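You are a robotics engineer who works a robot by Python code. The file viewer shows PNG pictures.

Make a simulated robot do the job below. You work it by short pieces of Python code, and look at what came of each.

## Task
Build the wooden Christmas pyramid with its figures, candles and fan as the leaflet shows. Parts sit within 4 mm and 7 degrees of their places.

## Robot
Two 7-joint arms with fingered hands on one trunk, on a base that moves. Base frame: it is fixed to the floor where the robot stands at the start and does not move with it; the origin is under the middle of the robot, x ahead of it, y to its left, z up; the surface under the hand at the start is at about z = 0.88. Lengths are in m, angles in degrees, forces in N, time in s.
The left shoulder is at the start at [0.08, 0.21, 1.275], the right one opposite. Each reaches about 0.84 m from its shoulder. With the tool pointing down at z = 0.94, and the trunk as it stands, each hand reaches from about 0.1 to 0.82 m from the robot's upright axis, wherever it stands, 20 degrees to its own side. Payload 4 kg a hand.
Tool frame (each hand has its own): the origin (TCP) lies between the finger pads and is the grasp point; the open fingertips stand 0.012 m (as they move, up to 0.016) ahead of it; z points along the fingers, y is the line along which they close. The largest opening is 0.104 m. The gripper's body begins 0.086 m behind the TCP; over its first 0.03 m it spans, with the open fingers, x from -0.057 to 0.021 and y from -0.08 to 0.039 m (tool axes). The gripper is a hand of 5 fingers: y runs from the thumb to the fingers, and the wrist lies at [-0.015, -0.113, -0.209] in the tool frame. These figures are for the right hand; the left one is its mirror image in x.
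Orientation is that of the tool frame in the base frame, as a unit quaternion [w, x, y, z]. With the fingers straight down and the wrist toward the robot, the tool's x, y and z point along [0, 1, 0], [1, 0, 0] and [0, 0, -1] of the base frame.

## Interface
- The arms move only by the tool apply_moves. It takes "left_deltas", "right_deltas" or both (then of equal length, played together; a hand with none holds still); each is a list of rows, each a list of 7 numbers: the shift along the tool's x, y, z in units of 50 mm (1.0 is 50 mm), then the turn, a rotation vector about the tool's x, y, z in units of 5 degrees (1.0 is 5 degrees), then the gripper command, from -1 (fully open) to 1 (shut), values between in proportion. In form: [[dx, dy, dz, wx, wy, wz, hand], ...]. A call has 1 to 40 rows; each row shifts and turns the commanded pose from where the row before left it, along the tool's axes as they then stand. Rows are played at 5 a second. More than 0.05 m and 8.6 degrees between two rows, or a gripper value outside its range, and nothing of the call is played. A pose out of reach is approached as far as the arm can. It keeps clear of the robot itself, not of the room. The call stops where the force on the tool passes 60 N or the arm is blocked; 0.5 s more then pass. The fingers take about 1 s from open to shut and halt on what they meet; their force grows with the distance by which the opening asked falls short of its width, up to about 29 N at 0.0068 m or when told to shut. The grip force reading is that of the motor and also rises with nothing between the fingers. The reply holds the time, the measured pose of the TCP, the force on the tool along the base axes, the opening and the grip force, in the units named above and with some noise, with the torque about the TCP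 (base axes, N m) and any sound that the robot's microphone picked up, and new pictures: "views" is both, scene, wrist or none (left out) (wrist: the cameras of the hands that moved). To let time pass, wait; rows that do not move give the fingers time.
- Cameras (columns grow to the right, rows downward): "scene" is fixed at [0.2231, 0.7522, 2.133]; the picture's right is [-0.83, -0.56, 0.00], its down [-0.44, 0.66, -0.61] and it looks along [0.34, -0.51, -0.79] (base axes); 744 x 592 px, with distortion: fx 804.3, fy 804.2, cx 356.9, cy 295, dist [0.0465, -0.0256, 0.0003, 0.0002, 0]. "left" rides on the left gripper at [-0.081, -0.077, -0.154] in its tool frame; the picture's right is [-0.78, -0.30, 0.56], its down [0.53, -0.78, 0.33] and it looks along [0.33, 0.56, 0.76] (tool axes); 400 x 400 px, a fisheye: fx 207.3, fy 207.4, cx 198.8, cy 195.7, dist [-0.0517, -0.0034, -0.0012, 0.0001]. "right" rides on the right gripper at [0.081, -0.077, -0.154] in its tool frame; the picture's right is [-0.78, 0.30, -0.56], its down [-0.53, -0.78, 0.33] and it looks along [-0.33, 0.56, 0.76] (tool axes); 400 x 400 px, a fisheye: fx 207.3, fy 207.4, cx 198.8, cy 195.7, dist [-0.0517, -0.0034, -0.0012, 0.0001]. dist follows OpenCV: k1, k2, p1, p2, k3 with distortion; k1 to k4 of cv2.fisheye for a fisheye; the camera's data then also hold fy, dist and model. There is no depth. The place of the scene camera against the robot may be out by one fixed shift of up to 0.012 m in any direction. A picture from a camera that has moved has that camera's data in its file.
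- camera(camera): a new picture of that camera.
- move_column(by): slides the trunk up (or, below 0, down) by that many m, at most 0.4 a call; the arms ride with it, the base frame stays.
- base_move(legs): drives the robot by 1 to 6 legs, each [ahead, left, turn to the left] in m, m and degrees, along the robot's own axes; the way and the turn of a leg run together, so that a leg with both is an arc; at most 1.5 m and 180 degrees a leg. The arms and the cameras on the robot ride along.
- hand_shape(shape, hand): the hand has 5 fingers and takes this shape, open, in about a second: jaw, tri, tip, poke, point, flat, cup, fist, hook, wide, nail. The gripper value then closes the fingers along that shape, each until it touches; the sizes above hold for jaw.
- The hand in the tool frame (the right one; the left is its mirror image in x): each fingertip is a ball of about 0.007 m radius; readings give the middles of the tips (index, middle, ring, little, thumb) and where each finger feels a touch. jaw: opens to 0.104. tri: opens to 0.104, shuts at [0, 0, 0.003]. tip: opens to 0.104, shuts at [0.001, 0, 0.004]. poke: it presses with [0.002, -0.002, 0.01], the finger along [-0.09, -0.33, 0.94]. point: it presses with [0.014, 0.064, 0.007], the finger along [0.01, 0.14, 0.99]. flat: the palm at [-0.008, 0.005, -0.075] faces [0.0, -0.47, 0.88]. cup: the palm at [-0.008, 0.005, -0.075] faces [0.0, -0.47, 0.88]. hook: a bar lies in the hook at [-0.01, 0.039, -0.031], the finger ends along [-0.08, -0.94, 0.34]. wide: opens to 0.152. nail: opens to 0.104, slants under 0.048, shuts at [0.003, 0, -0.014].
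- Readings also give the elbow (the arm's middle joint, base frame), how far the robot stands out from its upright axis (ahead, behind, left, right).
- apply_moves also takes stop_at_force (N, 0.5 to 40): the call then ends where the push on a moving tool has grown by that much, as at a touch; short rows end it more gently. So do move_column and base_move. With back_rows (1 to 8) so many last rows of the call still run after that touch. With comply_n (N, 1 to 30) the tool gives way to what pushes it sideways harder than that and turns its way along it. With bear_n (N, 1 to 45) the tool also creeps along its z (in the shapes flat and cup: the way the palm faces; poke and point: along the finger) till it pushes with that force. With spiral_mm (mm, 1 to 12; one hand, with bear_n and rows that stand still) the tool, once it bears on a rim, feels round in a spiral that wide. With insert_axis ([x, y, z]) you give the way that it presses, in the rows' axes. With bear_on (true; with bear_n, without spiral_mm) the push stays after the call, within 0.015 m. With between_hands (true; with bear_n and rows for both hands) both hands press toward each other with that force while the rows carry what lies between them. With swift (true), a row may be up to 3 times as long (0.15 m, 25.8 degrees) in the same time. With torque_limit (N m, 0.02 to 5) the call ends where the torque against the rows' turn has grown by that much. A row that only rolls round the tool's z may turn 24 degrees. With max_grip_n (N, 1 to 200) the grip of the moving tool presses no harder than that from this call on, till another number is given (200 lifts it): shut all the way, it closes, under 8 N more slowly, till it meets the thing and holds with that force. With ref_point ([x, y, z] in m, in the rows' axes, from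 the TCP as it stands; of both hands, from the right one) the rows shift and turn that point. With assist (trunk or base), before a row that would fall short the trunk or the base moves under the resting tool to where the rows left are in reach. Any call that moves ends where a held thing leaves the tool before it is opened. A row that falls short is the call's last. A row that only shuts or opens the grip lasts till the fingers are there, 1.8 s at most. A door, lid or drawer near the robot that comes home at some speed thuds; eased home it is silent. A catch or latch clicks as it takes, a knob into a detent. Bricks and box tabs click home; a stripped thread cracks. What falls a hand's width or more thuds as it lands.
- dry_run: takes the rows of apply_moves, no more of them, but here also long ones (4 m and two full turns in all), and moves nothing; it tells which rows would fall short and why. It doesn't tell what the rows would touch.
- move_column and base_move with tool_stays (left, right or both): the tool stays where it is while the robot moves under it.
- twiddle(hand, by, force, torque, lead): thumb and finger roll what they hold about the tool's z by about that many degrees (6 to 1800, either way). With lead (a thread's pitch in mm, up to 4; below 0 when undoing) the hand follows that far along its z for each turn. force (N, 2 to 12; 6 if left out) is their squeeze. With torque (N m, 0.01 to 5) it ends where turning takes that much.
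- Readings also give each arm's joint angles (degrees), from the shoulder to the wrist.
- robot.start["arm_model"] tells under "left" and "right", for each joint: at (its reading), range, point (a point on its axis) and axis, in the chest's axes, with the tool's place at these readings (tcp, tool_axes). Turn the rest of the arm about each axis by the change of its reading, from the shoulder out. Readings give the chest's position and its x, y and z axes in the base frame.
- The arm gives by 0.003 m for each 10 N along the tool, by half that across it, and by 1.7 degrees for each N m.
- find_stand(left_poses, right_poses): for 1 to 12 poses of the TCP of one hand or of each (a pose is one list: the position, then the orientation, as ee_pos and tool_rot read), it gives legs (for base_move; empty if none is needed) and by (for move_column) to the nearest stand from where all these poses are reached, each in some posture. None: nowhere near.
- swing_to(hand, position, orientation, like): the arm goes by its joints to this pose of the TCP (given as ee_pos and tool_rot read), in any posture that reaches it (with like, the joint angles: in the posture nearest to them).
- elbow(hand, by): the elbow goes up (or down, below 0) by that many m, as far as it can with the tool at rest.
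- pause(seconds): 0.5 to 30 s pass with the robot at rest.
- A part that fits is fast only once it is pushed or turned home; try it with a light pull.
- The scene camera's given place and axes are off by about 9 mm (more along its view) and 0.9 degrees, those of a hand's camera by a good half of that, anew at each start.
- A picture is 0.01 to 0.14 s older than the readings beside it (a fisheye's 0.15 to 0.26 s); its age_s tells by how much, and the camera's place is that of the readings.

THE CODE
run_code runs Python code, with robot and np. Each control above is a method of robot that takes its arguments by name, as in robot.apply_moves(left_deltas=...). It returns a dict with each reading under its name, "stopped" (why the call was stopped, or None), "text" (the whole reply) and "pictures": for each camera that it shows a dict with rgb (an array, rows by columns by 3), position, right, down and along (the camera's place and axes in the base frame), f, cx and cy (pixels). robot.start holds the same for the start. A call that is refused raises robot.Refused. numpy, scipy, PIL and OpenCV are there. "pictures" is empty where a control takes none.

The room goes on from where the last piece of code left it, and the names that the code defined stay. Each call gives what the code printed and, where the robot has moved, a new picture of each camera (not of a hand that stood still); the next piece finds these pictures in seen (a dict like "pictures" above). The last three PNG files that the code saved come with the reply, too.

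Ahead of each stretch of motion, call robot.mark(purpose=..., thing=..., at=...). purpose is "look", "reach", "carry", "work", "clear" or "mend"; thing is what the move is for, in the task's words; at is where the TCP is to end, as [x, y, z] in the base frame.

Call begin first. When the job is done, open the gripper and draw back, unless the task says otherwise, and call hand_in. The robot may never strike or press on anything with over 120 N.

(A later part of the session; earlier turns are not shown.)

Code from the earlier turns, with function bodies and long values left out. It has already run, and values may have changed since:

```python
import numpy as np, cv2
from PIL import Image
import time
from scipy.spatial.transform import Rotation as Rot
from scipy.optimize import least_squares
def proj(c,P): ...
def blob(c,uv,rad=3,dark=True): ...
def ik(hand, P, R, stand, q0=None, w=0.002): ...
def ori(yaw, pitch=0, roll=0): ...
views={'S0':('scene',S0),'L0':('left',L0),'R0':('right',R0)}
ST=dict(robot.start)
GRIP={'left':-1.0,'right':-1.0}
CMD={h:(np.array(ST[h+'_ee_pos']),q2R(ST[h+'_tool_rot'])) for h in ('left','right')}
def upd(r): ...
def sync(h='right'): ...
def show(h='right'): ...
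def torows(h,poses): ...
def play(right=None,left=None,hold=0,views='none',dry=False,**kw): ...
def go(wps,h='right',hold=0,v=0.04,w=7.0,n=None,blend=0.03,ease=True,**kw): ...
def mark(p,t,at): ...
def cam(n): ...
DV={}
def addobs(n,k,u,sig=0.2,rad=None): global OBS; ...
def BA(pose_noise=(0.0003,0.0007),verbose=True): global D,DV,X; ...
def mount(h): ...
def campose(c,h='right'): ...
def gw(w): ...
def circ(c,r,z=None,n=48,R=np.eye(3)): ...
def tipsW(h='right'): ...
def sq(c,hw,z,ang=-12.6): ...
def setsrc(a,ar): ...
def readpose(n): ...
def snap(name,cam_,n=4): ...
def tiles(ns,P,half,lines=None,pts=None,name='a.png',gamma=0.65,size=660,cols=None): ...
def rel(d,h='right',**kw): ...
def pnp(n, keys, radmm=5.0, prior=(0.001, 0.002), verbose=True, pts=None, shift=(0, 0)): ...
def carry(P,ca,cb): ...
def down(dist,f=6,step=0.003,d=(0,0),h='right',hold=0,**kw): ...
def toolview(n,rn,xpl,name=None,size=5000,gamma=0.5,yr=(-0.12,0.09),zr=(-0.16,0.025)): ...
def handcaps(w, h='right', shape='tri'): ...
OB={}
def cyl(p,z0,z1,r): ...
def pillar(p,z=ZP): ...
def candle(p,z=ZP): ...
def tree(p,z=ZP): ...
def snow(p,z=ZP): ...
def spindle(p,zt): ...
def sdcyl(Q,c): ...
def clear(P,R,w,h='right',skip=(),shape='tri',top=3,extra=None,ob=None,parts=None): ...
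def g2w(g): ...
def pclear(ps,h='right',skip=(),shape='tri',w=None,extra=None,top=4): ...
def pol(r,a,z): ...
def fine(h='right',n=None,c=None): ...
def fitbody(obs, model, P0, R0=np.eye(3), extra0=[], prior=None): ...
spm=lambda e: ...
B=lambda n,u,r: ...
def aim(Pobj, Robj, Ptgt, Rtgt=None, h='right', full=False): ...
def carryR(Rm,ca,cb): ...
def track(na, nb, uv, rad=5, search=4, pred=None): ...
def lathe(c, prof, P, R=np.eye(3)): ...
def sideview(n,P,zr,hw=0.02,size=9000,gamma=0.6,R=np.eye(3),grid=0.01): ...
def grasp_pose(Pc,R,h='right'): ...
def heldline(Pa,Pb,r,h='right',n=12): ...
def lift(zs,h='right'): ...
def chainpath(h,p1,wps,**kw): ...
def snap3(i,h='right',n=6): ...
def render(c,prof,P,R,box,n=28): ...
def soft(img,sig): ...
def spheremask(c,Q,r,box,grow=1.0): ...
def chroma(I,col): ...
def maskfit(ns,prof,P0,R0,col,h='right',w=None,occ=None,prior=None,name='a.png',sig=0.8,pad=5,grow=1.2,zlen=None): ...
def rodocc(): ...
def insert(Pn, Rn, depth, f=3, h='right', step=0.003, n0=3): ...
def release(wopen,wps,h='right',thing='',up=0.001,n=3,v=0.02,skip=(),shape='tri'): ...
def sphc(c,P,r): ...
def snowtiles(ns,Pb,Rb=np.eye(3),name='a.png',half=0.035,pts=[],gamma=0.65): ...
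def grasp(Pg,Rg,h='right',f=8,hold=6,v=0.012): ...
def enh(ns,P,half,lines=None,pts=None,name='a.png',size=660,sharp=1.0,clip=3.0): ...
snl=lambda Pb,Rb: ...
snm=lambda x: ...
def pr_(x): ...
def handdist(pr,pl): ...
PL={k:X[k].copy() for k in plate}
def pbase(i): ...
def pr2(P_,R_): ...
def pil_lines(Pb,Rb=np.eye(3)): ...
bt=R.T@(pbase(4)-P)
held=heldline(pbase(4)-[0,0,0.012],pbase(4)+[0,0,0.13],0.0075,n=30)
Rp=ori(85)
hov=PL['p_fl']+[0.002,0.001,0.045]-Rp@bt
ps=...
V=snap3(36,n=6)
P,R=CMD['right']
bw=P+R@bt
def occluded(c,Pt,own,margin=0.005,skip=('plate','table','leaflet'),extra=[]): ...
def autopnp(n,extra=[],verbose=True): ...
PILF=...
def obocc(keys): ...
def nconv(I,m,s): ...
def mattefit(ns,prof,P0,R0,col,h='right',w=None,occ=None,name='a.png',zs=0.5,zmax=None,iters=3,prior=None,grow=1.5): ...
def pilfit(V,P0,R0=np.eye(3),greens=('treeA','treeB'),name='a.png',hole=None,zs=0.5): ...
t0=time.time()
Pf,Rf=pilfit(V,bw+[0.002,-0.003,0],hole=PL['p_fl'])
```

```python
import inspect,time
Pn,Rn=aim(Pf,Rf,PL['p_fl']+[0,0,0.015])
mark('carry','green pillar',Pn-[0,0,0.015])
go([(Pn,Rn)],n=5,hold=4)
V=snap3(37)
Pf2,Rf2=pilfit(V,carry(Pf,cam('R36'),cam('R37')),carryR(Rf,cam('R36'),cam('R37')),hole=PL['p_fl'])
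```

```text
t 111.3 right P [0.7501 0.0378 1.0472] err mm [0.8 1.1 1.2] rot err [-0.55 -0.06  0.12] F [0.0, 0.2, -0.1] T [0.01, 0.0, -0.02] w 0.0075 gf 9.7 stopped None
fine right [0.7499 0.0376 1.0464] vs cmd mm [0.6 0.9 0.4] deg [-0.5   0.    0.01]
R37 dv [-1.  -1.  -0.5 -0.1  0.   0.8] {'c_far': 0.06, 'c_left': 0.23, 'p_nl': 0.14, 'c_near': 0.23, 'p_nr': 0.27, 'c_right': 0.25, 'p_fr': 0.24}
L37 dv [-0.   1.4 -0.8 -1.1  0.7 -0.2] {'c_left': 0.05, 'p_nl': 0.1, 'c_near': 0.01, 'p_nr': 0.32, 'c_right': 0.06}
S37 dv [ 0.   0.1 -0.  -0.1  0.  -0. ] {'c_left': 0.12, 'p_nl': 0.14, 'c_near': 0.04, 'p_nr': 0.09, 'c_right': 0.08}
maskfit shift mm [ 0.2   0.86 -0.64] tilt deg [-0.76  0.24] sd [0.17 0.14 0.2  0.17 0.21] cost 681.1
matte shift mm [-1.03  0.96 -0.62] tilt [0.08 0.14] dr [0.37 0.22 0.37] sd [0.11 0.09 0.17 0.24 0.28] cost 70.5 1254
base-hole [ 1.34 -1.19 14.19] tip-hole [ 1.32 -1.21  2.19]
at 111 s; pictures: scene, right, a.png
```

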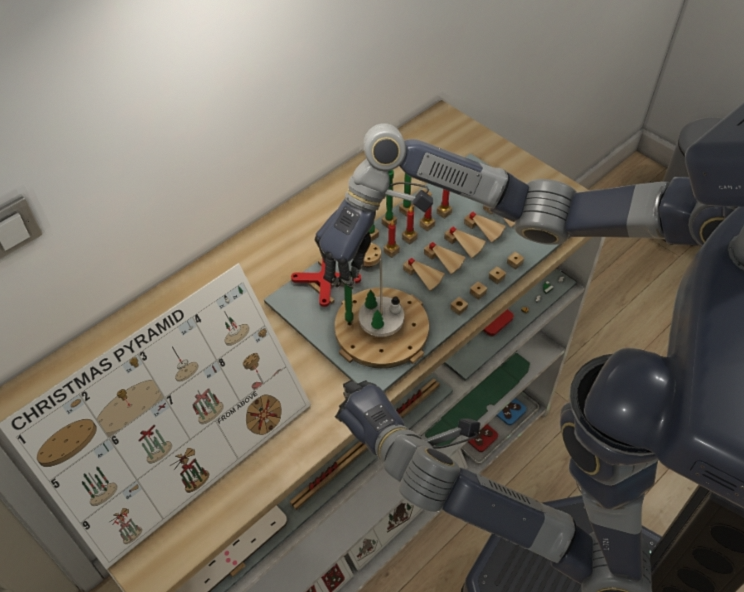

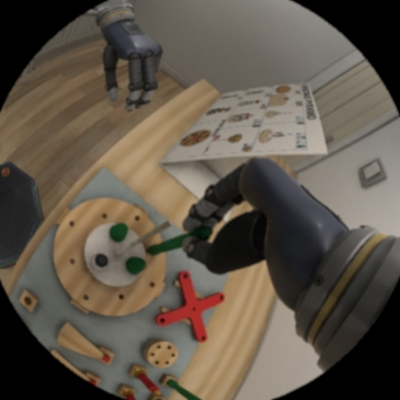

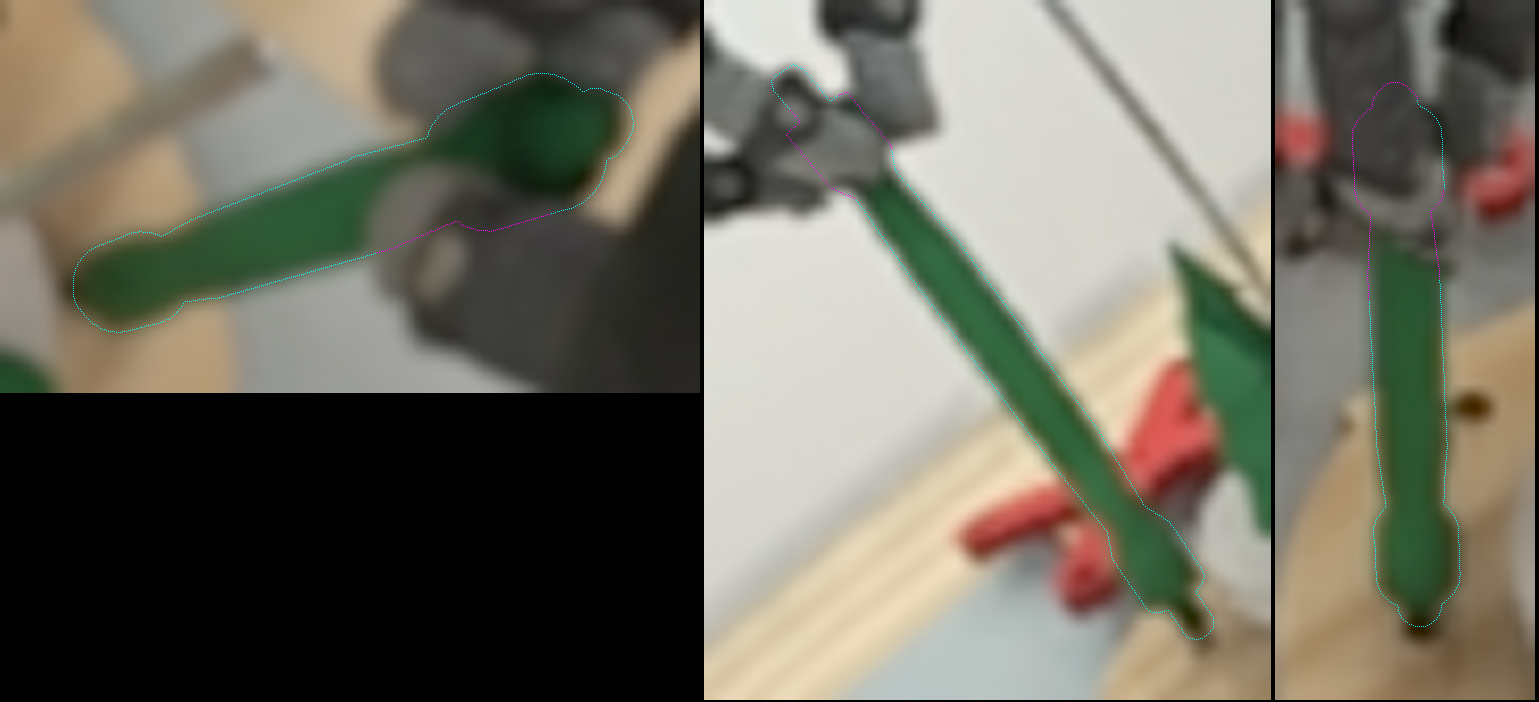

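```python
Pn,Rn=aim(Pf2,Rf2,PL['p_fl']+[0,0,0.0142])
r=insert(Pn,Rn,0.0155,f=3,n0=2)
V=snap3(38)
Pf3,Rf3=pilfit(V,carry(Pf2,cam('R37'),cam('R38')),carryR(Rf2,cam('R37'),cam('R38')),hole=PL['p_fl'])
```

```text
t 113.4 right P [0.7483 0.039  1.0299] err mm [-0.1  0.5 -1.1] rot err [ 0.5  -0.01 -0.12] F [0.0, 0.2, 1.3] T [-0.06, -0.03, -0.02] w 0.0074 gf 9.8 stopped None
below aim mm 16.6 [[0.009, 0.0049, 0.0026], [-0.0103, 0.0105, 0.0032], [-0.0244, -0.0038, -0.0651], [-0.0375, -0.0057, -0.0696], [-0.0001, -0.012, 0.0021]] [[0.0032, 0.0025, 0.0028], [-0.0075, 0.0074, 0.0036], None, None, [-0.0022, -0.0071, 0.0034]]
fine right [0.7477 0.0391 1.0312] vs cmd mm [-0.7  0.7  0.2] deg [ 0.59  0.01 -0.09]
R38 dv [ 0.7 -1.  -2.4  0.5  0.9 -1.6] {'c_far': 0.17, 'c_left': 0.09, 'p_nl': 0.15, 'c_near': 0.17, 'p_nr': 0.27, 'c_right': 0.25, 'p_fr': 0.3}
L38 dv [ 0.   1.5 -0.8 -1.1  0.7 -0.3] {'c_left': 0.05, 'p_nl': 0.02, 'c_near': 0.04, 'p_nr': 0.27, 'c_right': 0.05}
S38 dv [ 0.   0.1 -0.  -0.1  0.  -0. ] {'c_left': 0.15, 'p_nl': 0.14, 'c_near': 0.05, 'p_nr': 0.09, 'c_right': 0.09}
maskfit shift mm [-0.37 -1.62  0.79] tilt deg [-0.15  0.31] sd [0.19 0.16 0.19 0.18 0.22] cost 710.5
matte shift mm [-0.78 -1.59  3.19] tilt [0.   0.13] dr [0.26 0.16 0.4 ] sd [0.13 0.1  0.19 0.26 0.3 ] cost 137.4 1179
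base-hole [0.04 0.07 1.98] tip-hole [  0.04   0.04 -10.02]
at 113 s; pictures: scene, right, a.png
```

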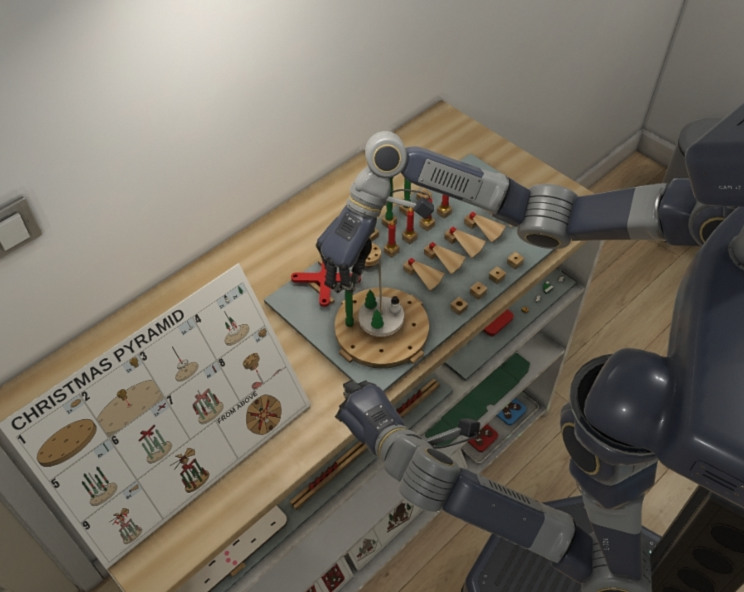

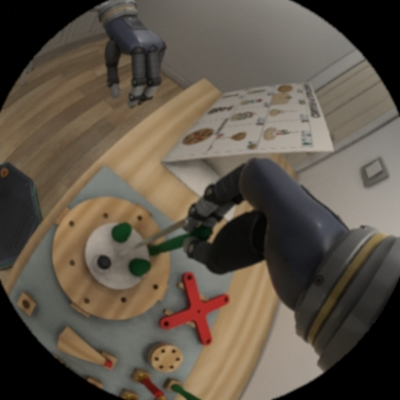

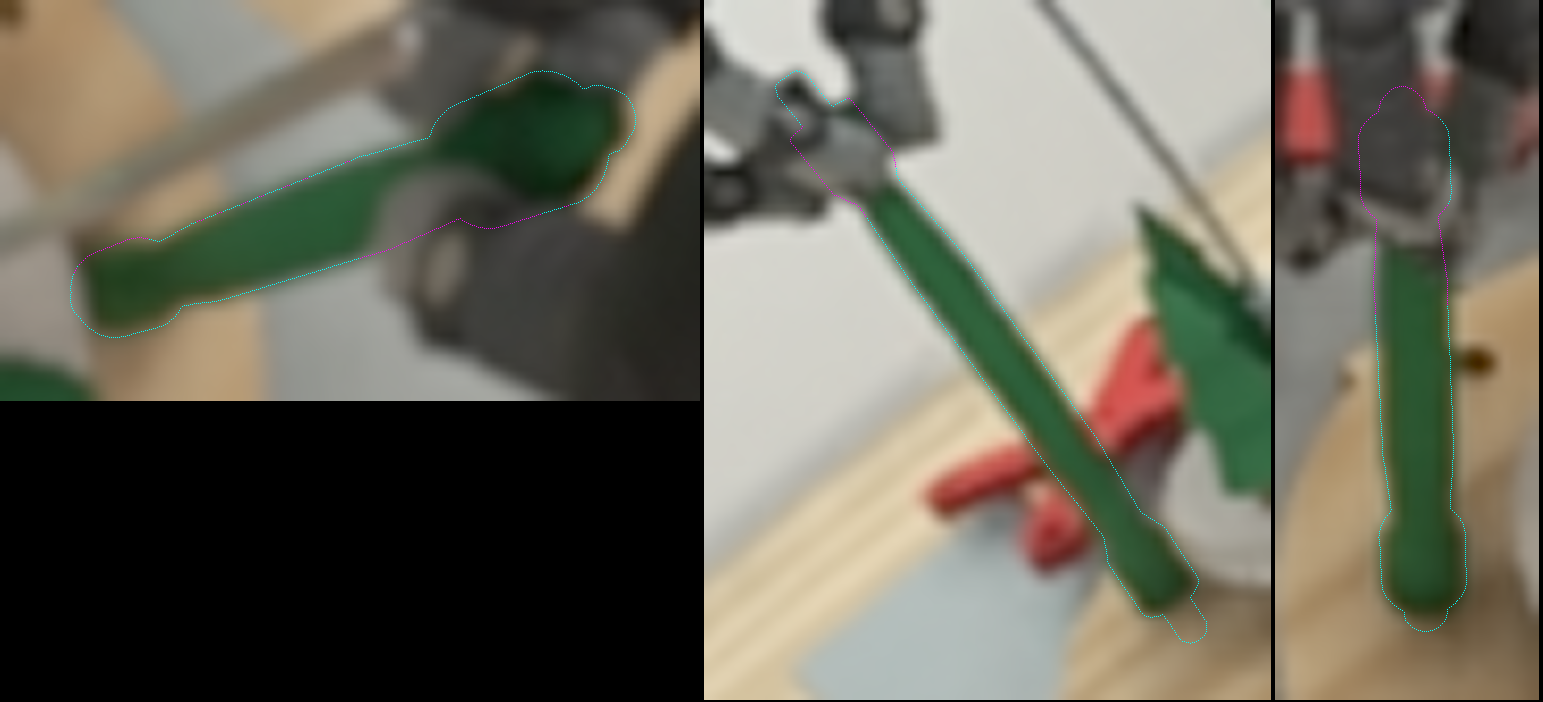

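```python
OB['p_fl']=pillar(PL['p_fl'])
print(OB.keys()); print([pbase(i) for i in (1,2,3,4)])
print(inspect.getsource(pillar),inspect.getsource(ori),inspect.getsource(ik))
P,R=CMD['right']; print(P, ST['right_joints'] if 'right_joints' in ST else [k for k in ST])
for yaw in (0,15,25,35,45):
    Rg=ori(yaw); Pg=grasp_pose(pbase(3)+[0,0,0.122],Rg)
    Pp=grasp_pose(PL['p_fr']+[0,0,0.122],Rg)
    print(yaw,clear(Pg,Rg,0.034,skip=('pil3',)),clear(Pp,Rg,0.034))
```

```text
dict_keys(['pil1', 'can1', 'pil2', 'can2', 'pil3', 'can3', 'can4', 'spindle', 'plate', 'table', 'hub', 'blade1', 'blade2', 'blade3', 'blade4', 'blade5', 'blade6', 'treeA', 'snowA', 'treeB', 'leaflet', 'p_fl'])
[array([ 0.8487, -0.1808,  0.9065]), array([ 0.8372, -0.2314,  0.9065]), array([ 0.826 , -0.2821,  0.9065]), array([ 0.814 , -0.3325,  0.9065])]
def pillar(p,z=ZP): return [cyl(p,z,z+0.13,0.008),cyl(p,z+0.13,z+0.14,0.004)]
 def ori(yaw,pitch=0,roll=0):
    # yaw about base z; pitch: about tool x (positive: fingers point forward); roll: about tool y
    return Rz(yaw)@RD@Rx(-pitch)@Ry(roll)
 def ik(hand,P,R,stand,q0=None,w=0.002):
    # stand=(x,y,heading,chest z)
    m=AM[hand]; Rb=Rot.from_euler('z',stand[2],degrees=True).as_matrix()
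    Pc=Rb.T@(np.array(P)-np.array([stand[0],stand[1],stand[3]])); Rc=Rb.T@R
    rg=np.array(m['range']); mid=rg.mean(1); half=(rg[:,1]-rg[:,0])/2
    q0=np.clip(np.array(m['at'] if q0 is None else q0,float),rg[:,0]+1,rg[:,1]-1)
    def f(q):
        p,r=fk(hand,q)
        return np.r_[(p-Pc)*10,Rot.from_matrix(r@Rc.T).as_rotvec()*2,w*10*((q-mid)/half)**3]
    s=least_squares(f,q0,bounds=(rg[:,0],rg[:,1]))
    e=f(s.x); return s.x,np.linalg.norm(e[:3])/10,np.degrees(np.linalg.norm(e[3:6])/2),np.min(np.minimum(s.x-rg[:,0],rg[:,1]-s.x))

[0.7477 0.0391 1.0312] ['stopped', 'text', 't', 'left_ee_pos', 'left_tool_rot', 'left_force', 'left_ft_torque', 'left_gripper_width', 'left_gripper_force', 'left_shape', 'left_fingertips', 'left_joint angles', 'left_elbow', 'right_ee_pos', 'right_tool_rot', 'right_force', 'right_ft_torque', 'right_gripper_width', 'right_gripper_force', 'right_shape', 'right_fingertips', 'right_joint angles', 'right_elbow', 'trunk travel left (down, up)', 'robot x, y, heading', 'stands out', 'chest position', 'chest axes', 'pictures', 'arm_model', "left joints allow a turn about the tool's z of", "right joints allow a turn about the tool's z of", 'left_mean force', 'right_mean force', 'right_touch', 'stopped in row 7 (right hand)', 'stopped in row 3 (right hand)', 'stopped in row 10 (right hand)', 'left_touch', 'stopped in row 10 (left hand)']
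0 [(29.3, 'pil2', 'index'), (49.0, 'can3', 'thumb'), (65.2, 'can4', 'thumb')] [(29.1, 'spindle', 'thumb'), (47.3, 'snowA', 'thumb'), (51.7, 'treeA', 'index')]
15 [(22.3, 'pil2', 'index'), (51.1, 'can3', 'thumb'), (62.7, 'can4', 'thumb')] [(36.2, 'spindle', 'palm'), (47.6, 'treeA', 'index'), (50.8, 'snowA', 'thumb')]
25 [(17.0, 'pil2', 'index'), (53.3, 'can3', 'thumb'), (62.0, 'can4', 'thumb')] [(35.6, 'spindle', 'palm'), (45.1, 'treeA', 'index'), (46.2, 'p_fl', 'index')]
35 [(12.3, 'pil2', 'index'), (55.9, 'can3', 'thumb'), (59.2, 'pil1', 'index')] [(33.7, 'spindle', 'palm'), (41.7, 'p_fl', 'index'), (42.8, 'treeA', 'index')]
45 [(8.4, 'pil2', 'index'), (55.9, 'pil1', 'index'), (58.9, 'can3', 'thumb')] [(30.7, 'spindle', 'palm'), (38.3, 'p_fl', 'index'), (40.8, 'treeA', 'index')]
at 113 s; pictures: none, as the robot has not moved
```

```python
P,R=CMD['right']; Rg=ori(25); Pg=grasp_pose(pbase(3)+[0,0,0.122],Rg)
g=gw(0.034); p1=[(P+[0,0,0.001],R,g)]*3
wps=[(P+[0,0,0.04],R),(np.array([0.79,-0.04,1.10]),ori(70)),(Pg+[0,0,0.06],Rg),(Pg+[0,0,0.036],Rg)]
ps=chainpath('right',p1,wps[:1],v=0.015,ease=False); ps=chainpath('right',ps,wps[1:],v=0.04,blend=0.03)
g0=GRIP['right']; GRIP['right']=g; print(len(ps),pclear(ps,top=6)); GRIP['right']=g0
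print(play(right=ps,dry=True))
```

```text
18 [(7.7, 'p_fl', 'thumb', 0), (18.5, 'pil3', 'index', 17), (20.8, 'spindle', 'thumb', 0), (28.6, 'pil2', 'index', 17), (37.2, 'treeA', 'thumb', 0), (38.6, 'pil1', 'middle', 13)]
every row is in reach
right fingertips at the last pose, as now bent (base frame): [[0.826, -0.273, 1.065], [0.84, -0.288, 1.064], [0.833, -0.307, 1.133], [0.836, -0.319, 1.138], [0.815, -0.288, 1.066]]
at 113 s; pictures: scene
```

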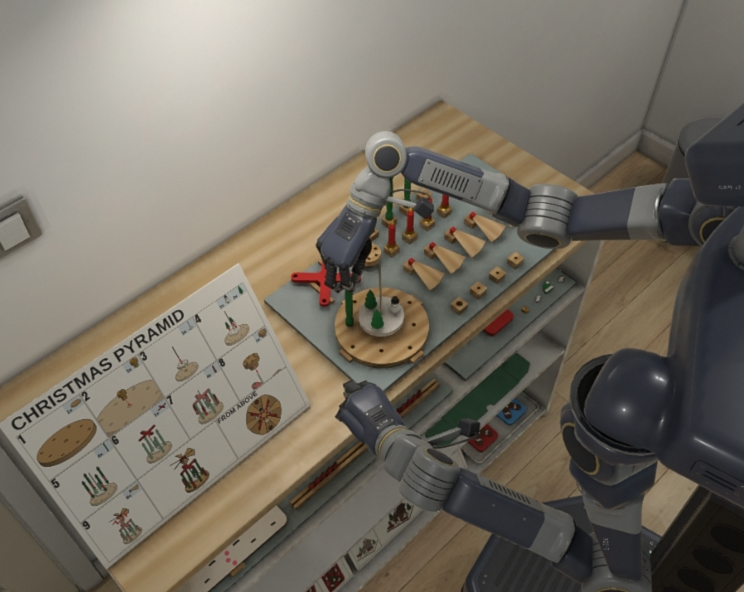

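```python
mark('clear','green pillar',ps[5][0]); play(right=ps[:6])
mark('reach','green pillar',Pg); play(right=ps[6:],hold=3); show('right')
V=snap3(39)
tiles(['R39','S39'],pbase(3)+[0,0,0.08],0.08,lines=sum([pil_lines(pbase(i)) for i in (1,2,3)],[]),name='a.png',size=600)
tiles(['L39','S39'],PL['p_fl']+[0,0,0.07],0.085,lines=pil_lines(PL['p_fl']),name='b.png',size=600)
```

```text
t 119.4 right P [ 0.8257 -0.2845  1.0672] err mm [ 1.3 -1.1 -0.8] rot err [0.   0.   0.32] F [0.6, 0.1, 0.7] T [0.0, 0.01, -0.02] w 0.0357 gf 0.0 stopped None
fine right [ 0.8267 -0.2846  1.0675] vs cmd mm [ 2.3 -1.2 -0.5] deg [ 0.   -0.03  0.39]
at 119 s; pictures: scene, right, a.png, b.png
```

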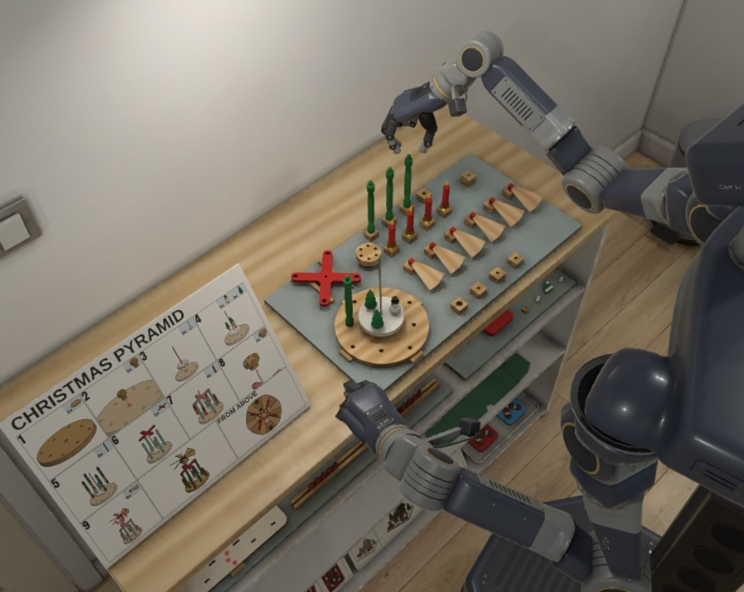

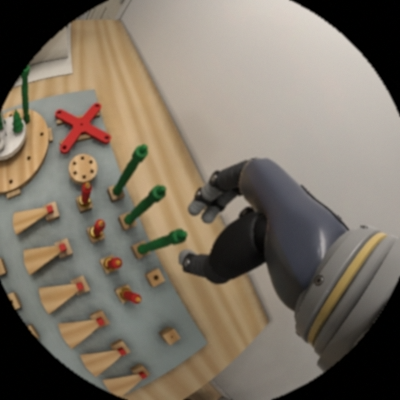

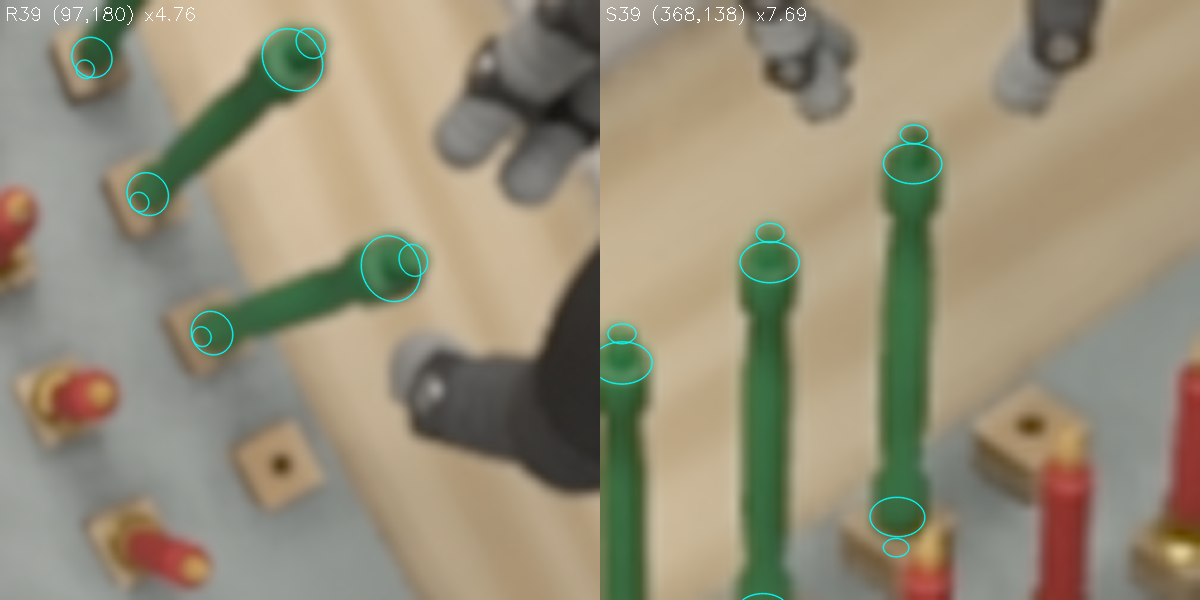

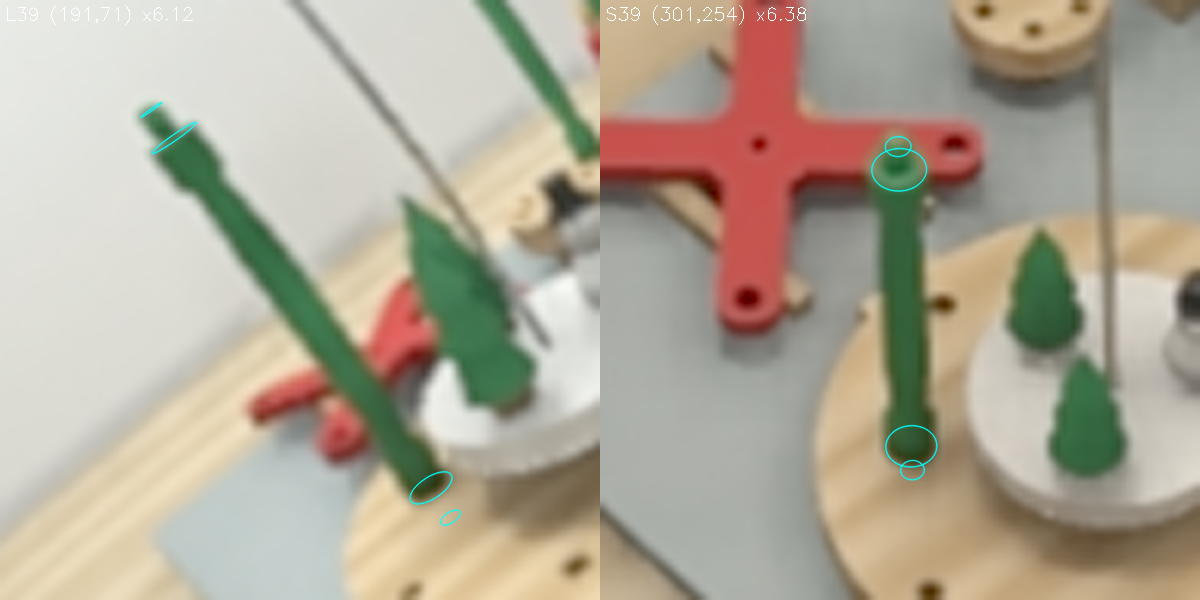

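```python
mark('reach','green pillar',Pg)
r=grasp(Pg,Rg,f=10,v=0.014)
V=snap3(40)
Pq,Rq=mattefit(['R40','S40'],PILF,pbase(3),np.eye(3),'green',w=0.012,occ=[obocc(['pil2','pil1'])],name='a.png')
P,R=CMD['right']; print('in tool',((Pq+Rq[:,2]*0.122-P)@R*1000).round(1),(Rq[:,2]@R).round(3))
```

```text
t 123.4 right P [ 0.8238 -0.282   1.0327] err mm [-0.6  1.4  0.7] rot err [ 0.    0.   -0.09] F [0.5, 0.1, 0.5] T [0.0, 0.0, 0.02] w 0.0078 gf 6.6 stopped None
[[0.0092, 0.0085, 0.0043], [-0.0083, 0.0078, 0.0034], [-0.0251, -0.0059, -0.0644], [-0.0359, -0.007, -0.069], [0.0, -0.014, 0.0024]] [[0.0062, 0.005, 0.0041], [-0.0046, 0.0058, 0.0032], None, None, [0.0007, -0.0089, 0.0032]]
fine right [ 0.8239 -0.2825  1.0325] vs cmd mm [-0.5  0.8  0.4] deg [-0.01 -0.   -0.05]
maskfit shift mm [-0.03 -1.09  0.54] tilt deg [-1.65  0.25] sd [0.24 0.19 0.24 0.19 0.24] cost 240.5
matte shift mm [-0.61 -0.25  0.55] tilt [-1.55 -0.34] dr [0.33 0.2 ] sd [0.2  0.16 0.32 0.35 0.48] cost 54.0 796
in tool [ 0.3 -1.9  3.4] [ 0.006 -0.027 -1.   ]
at 123 s; pictures: scene, right, a.png
```

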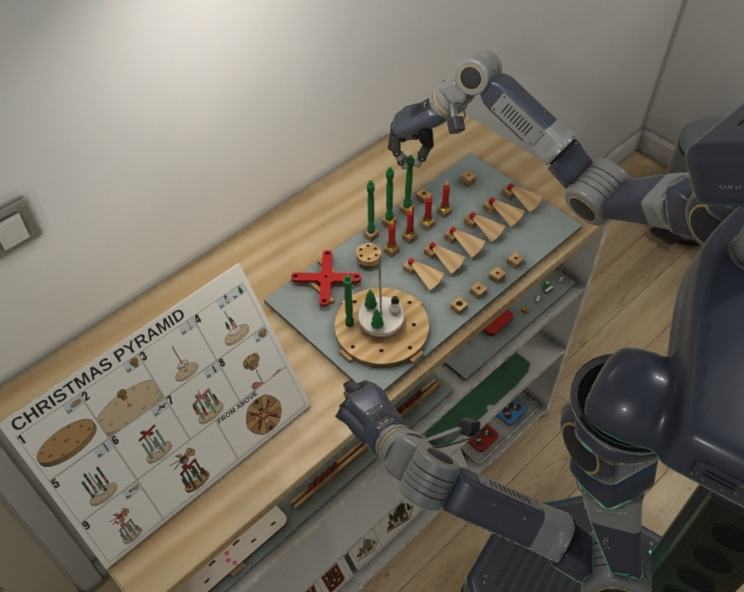

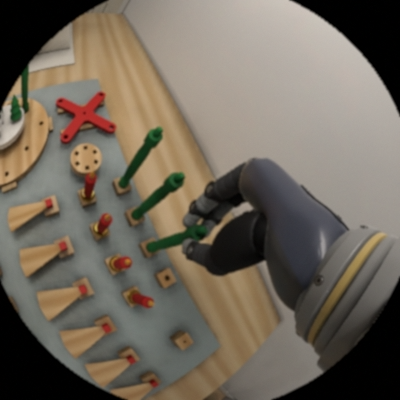

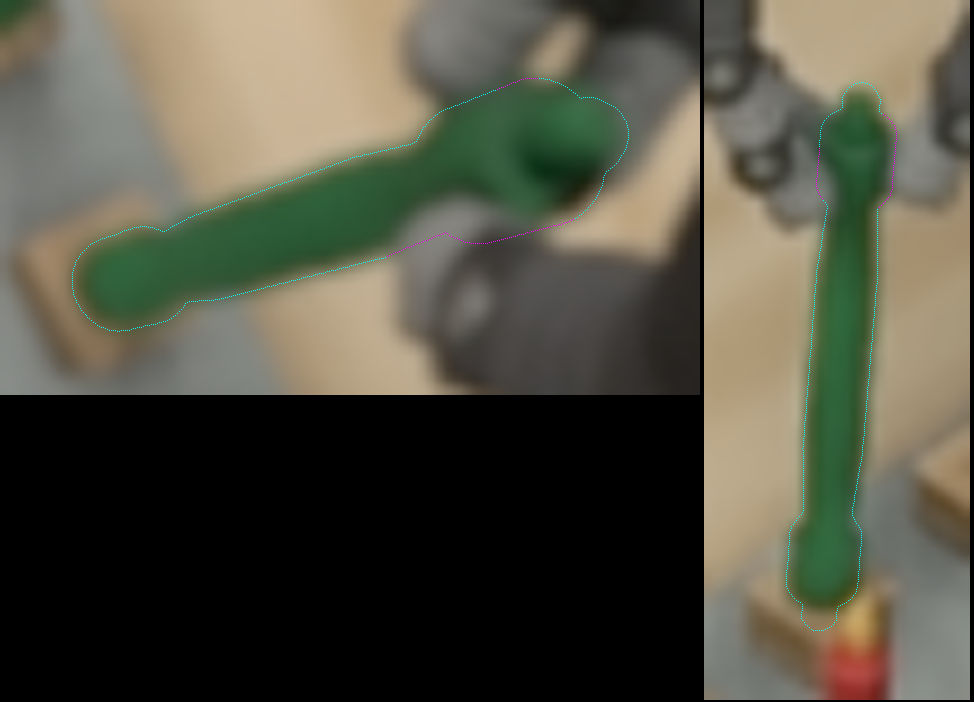

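```python
def pilheld(Pb,Rb,h='right'): return heldline(Pb-Rb[:,2]*0.008,Pb+Rb[:,2]*0.11,0.0075,h=h,n=14)
P,R=CMD['right']; ex=pilheld(Pq,Rq); OB.pop('pil3')
Pn,Rn=aim(Pq,Rq,PL['p_fr']+[0,0,0.032])
p1=lift([0.003,0.009,0.018,0.03])
wps=[(np.r_[P[:2]+[-0.002,0.0],1.135],R),(np.array([0.775,-0.20,1.14]),Rn),(np.r_[Pn[:2]+[0.004,-0.02],1.135],Rn),(Pn+[0,0,0.02],Rn),(Pn,Rn)]
ps=chainpath('right',p1,wps,v=0.035,blend=0.03)
print(len(ps),pclear(ps,extra=ex,w=0.012,top=6))
print(play(right=ps,dry=True))
```

```text
17 [(3.6, 'table', 'held', 0), (10.4, 'spindle', 'held', 16), (16.0, 'plate', 'held', 16), (16.6, 'can2', 'held', 9), (17.6, 'pil2', 'index', 0), (24.5, 'can1', 'held', 10)]
every row is in reach
right fingertips at the last pose, as now bent (base frame): [[0.74, -0.031, 1.058], [0.747, -0.048, 1.058], [0.743, -0.067, 1.127], [0.746, -0.078, 1.132], [0.723, -0.049, 1.06]]
at 123 s; pictures: scene
```

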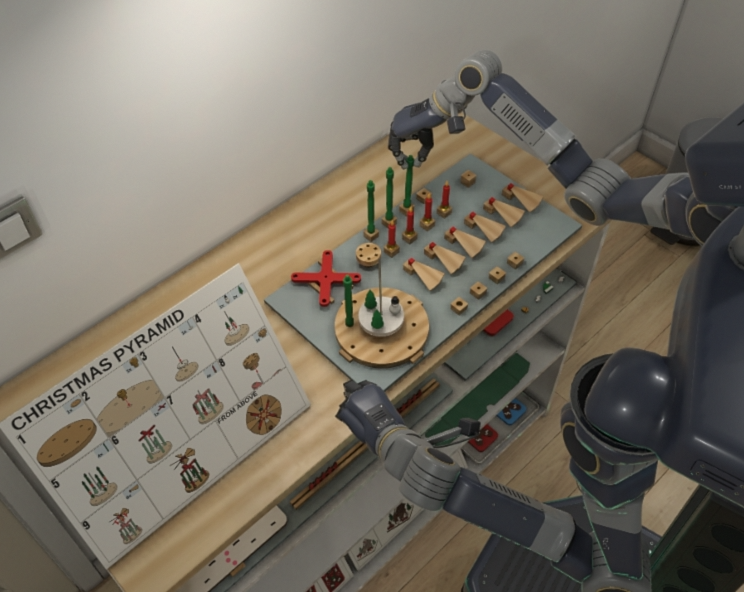

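```python
mark('carry','green pillar',Pn-[0,0,0.032]); play(right=ps,hold=4); show('right')
V=snap3(41)
Pf,Rf=pilfit(V,carry(Pq,cam('R40'),cam('R41')),carryR(Rq,cam('R40'),cam('R41')),hole=PL['p_fr'])
```

```text
t 128.1 right P [ 0.7351 -0.0443  1.0632] err mm [-0.8 -0.6 -0.4] rot err [-0.13 -0.16 -0.04] F [-0.6, -0.8, -0.5] T [-0.01, -0.03, 0.02] w 0.0092 gf 7.2 stopped None
fine right [ 0.7353 -0.0444  1.0633] vs cmd mm [-0.6 -0.6 -0.3] deg [-0.15 -0.24 -0.02]
R41 dv [-0.4  0.   0.  -0.1 -0.7  0.4] {'c_far': 0.11, 'c_left': 0.2, 'p_nl': 0.16, 'c_near': 0.02, 'p_nr': 0.13, 'c_right': 0.15}
L41 dv [-0.8  1.  -1.7 -0.6  0.9  0.2] {'c_left': 0.07, 'p_nl': 0.1, 'c_near': 0.05, 'p_nr': 0.33, 'c_right': 0.04}
S41 dv [ 0.   0.1 -0.  -0.1  0.  -0. ] {'c_left': 0.09, 'p_nl': 0.15, 'c_near': 0.07, 'p_nr': 0.06, 'c_right': 0.06}
maskfit shift mm [-1.96  2.2  -0.48] tilt deg [ 0.74 -0.8 ] sd [0.22 0.18 0.21 0.17 0.22] cost 484.6
matte shift mm [-3.32  3.37 -0.66] tilt [ 1.76 -1.58] dr [0.44 0.13 0.22] sd [0.18 0.14 0.23 0.29 0.41] cost 237.4 1217
base-hole [-3.41  2.44 31.03] tip-hole [-3.78  2.77 19.04]
at 128 s; pictures: scene, right, a.png
```

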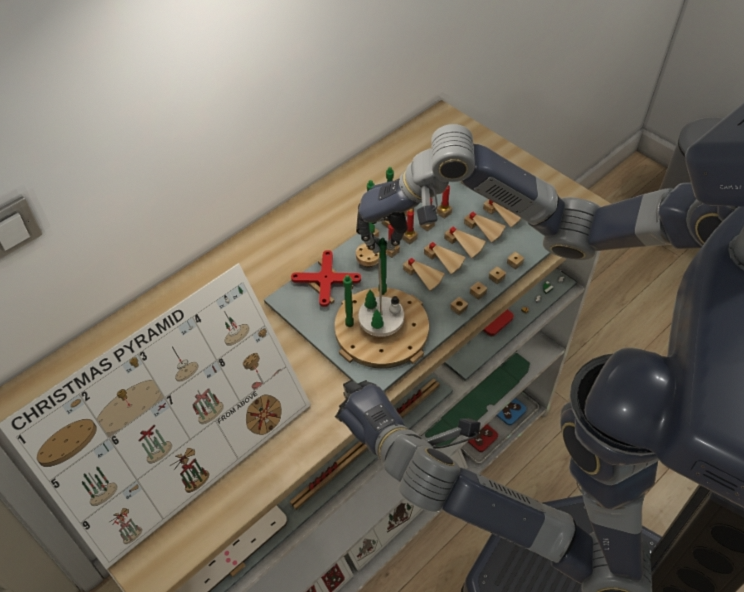

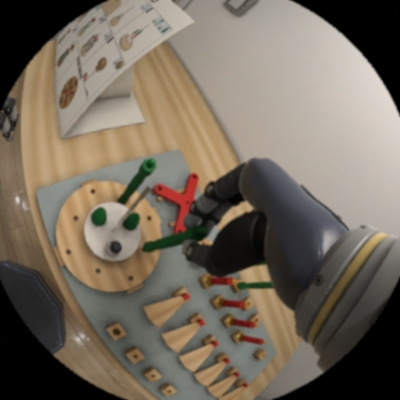

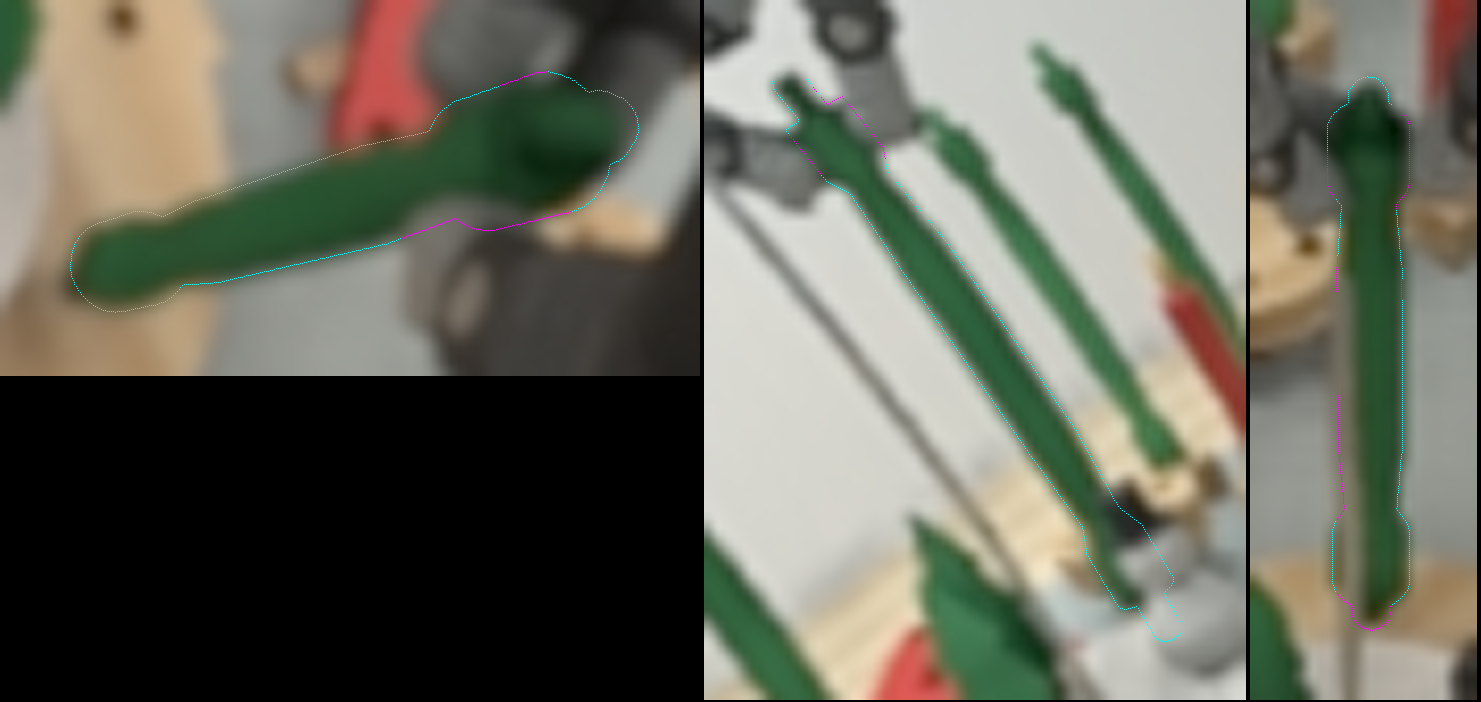

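```python
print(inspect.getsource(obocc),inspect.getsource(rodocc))
def pilfit(V,P0,R0=np.eye(3),greens=('treeA','treeB'),name='a.png',hole=None,zs=0.5,others=('snowA',),pn=True):
    ex=[cyl(P0,P0[2]-0.012,P0[2]+0.13,0.0075)]
    if pn:
        for n in V: autopnp(n,ex)
    greens=list(greens)+[k for k in OB if k.startswith('pil') or k.startswith('p_')]
    o2=obocc(list(others)); o2=(o2[0],o2[1],False)
    Pf,Rf=mattefit(V,PILF,P0,R0,'green',w=0.012,occ=[rodocc(),obocc(greens),o2],name=name,zs=zs)
    if hole is not None: print('base-hole',((Pf-hole)*1000).round(2),'tip-hole',((Pf-Rf[:,2]*0.012-hole)*1000).round(2))
    return Pf,Rf
Pf,Rf=pilfit(V,Pf,Rf,hole=PL['p_fr'],pn=False)
P,R=CMD['right']; print('in tool',((Pf+Rf[:,2]*0.122-P)@R*1000).round(1),(Rf[:,2]@R).round(3))
```

```text
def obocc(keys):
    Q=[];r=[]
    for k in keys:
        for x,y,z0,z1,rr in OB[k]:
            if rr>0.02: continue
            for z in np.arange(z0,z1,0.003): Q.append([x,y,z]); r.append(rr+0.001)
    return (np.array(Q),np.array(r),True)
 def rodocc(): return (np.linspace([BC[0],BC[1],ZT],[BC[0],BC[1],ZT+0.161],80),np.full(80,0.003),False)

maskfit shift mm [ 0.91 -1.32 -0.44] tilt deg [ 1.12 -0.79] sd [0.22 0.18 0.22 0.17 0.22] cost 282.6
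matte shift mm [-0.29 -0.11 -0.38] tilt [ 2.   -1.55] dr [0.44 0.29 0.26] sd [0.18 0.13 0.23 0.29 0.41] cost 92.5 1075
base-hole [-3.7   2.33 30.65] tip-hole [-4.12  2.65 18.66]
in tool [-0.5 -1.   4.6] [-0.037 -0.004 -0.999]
at 128 s; pictures: a.png
```

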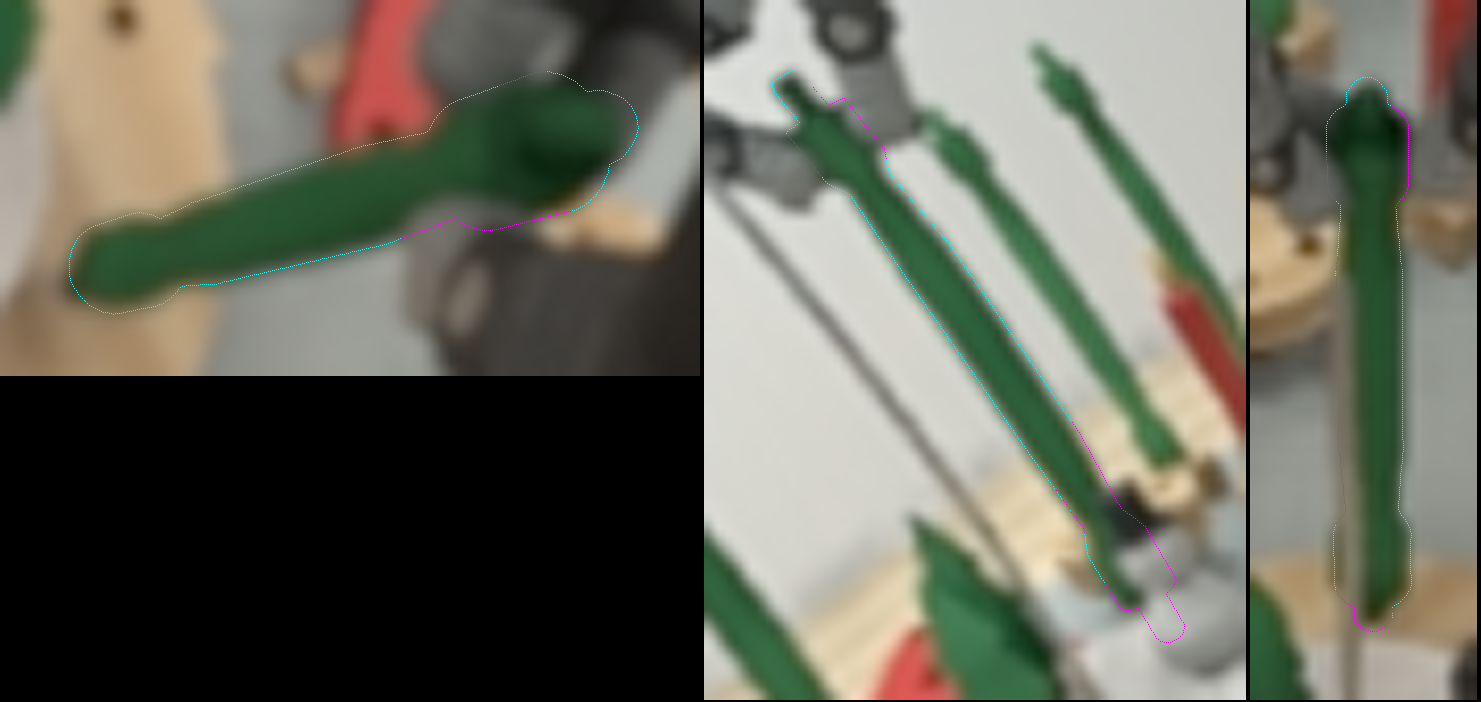

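```python
Pn,Rn=aim(Pf,Rf,PL['p_fr']+[0,0,0.0148])
go([(Pn,Rn)],n=4,hold=4)
V=snap3(42)
Pf2,Rf2=pilfit(V,carry(Pf,cam('R41'),cam('R42')),carryR(Rf,cam('R41'),cam('R42')),hole=PL['p_fr'])
```

```text
t 129.8 right P [ 0.7344 -0.0431  1.0465] err mm [-0.2  0.1 -1.1] rot err [-0.2   0.35 -0.16] F [-0.2, 0.5, 0.0] T [-0.01, -0.01, -0.02] w 0.0092 gf 6.4 stopped None
fine right [ 0.735  -0.043   1.0472] vs cmd mm [ 0.4  0.3 -0.3] deg [-0.19  0.34 -0.11]
R42 dv [-0.2 -0.3 -1.   0.2 -0.5  0.3] {'c_left': 0.05, 'p_nl': 0.07, 'c_near': 0.07, 'p_nr': 0.07, 'c_right': 0.03}
L42 dv [-1.3  1.1 -2.1 -0.2  1.5  0.1] {'c_left': 0.11, 'p_nl': 0.16, 'c_near': 0.08, 'p_nr': 0.17, 'c_right': 0.12}
S42 dv [ 0.   0.1 -0.  -0.1  0.  -0. ] {'c_left': 0.1, 'p_nl': 0.16, 'c_near': 0.06, 'p_nr': 0.06, 'c_right': 0.07}
maskfit shift mm [ 0.59 -0.85  0.12] tilt deg [-0.64  1.08] sd [0.24 0.19 0.22 0.19 0.23] cost 272.6
matte shift mm [-1.06  0.79  0.26] tilt [0.53 0.06] dr [ 0.39  0.29 -0.2 ] sd [0.19 0.14 0.23 0.31 0.44] cost 70.4 1002
base-hole [-0.98  0.3  15.11] tip-hole [-1.09  0.28  3.11]
at 130 s; pictures: scene, right, a.png
```

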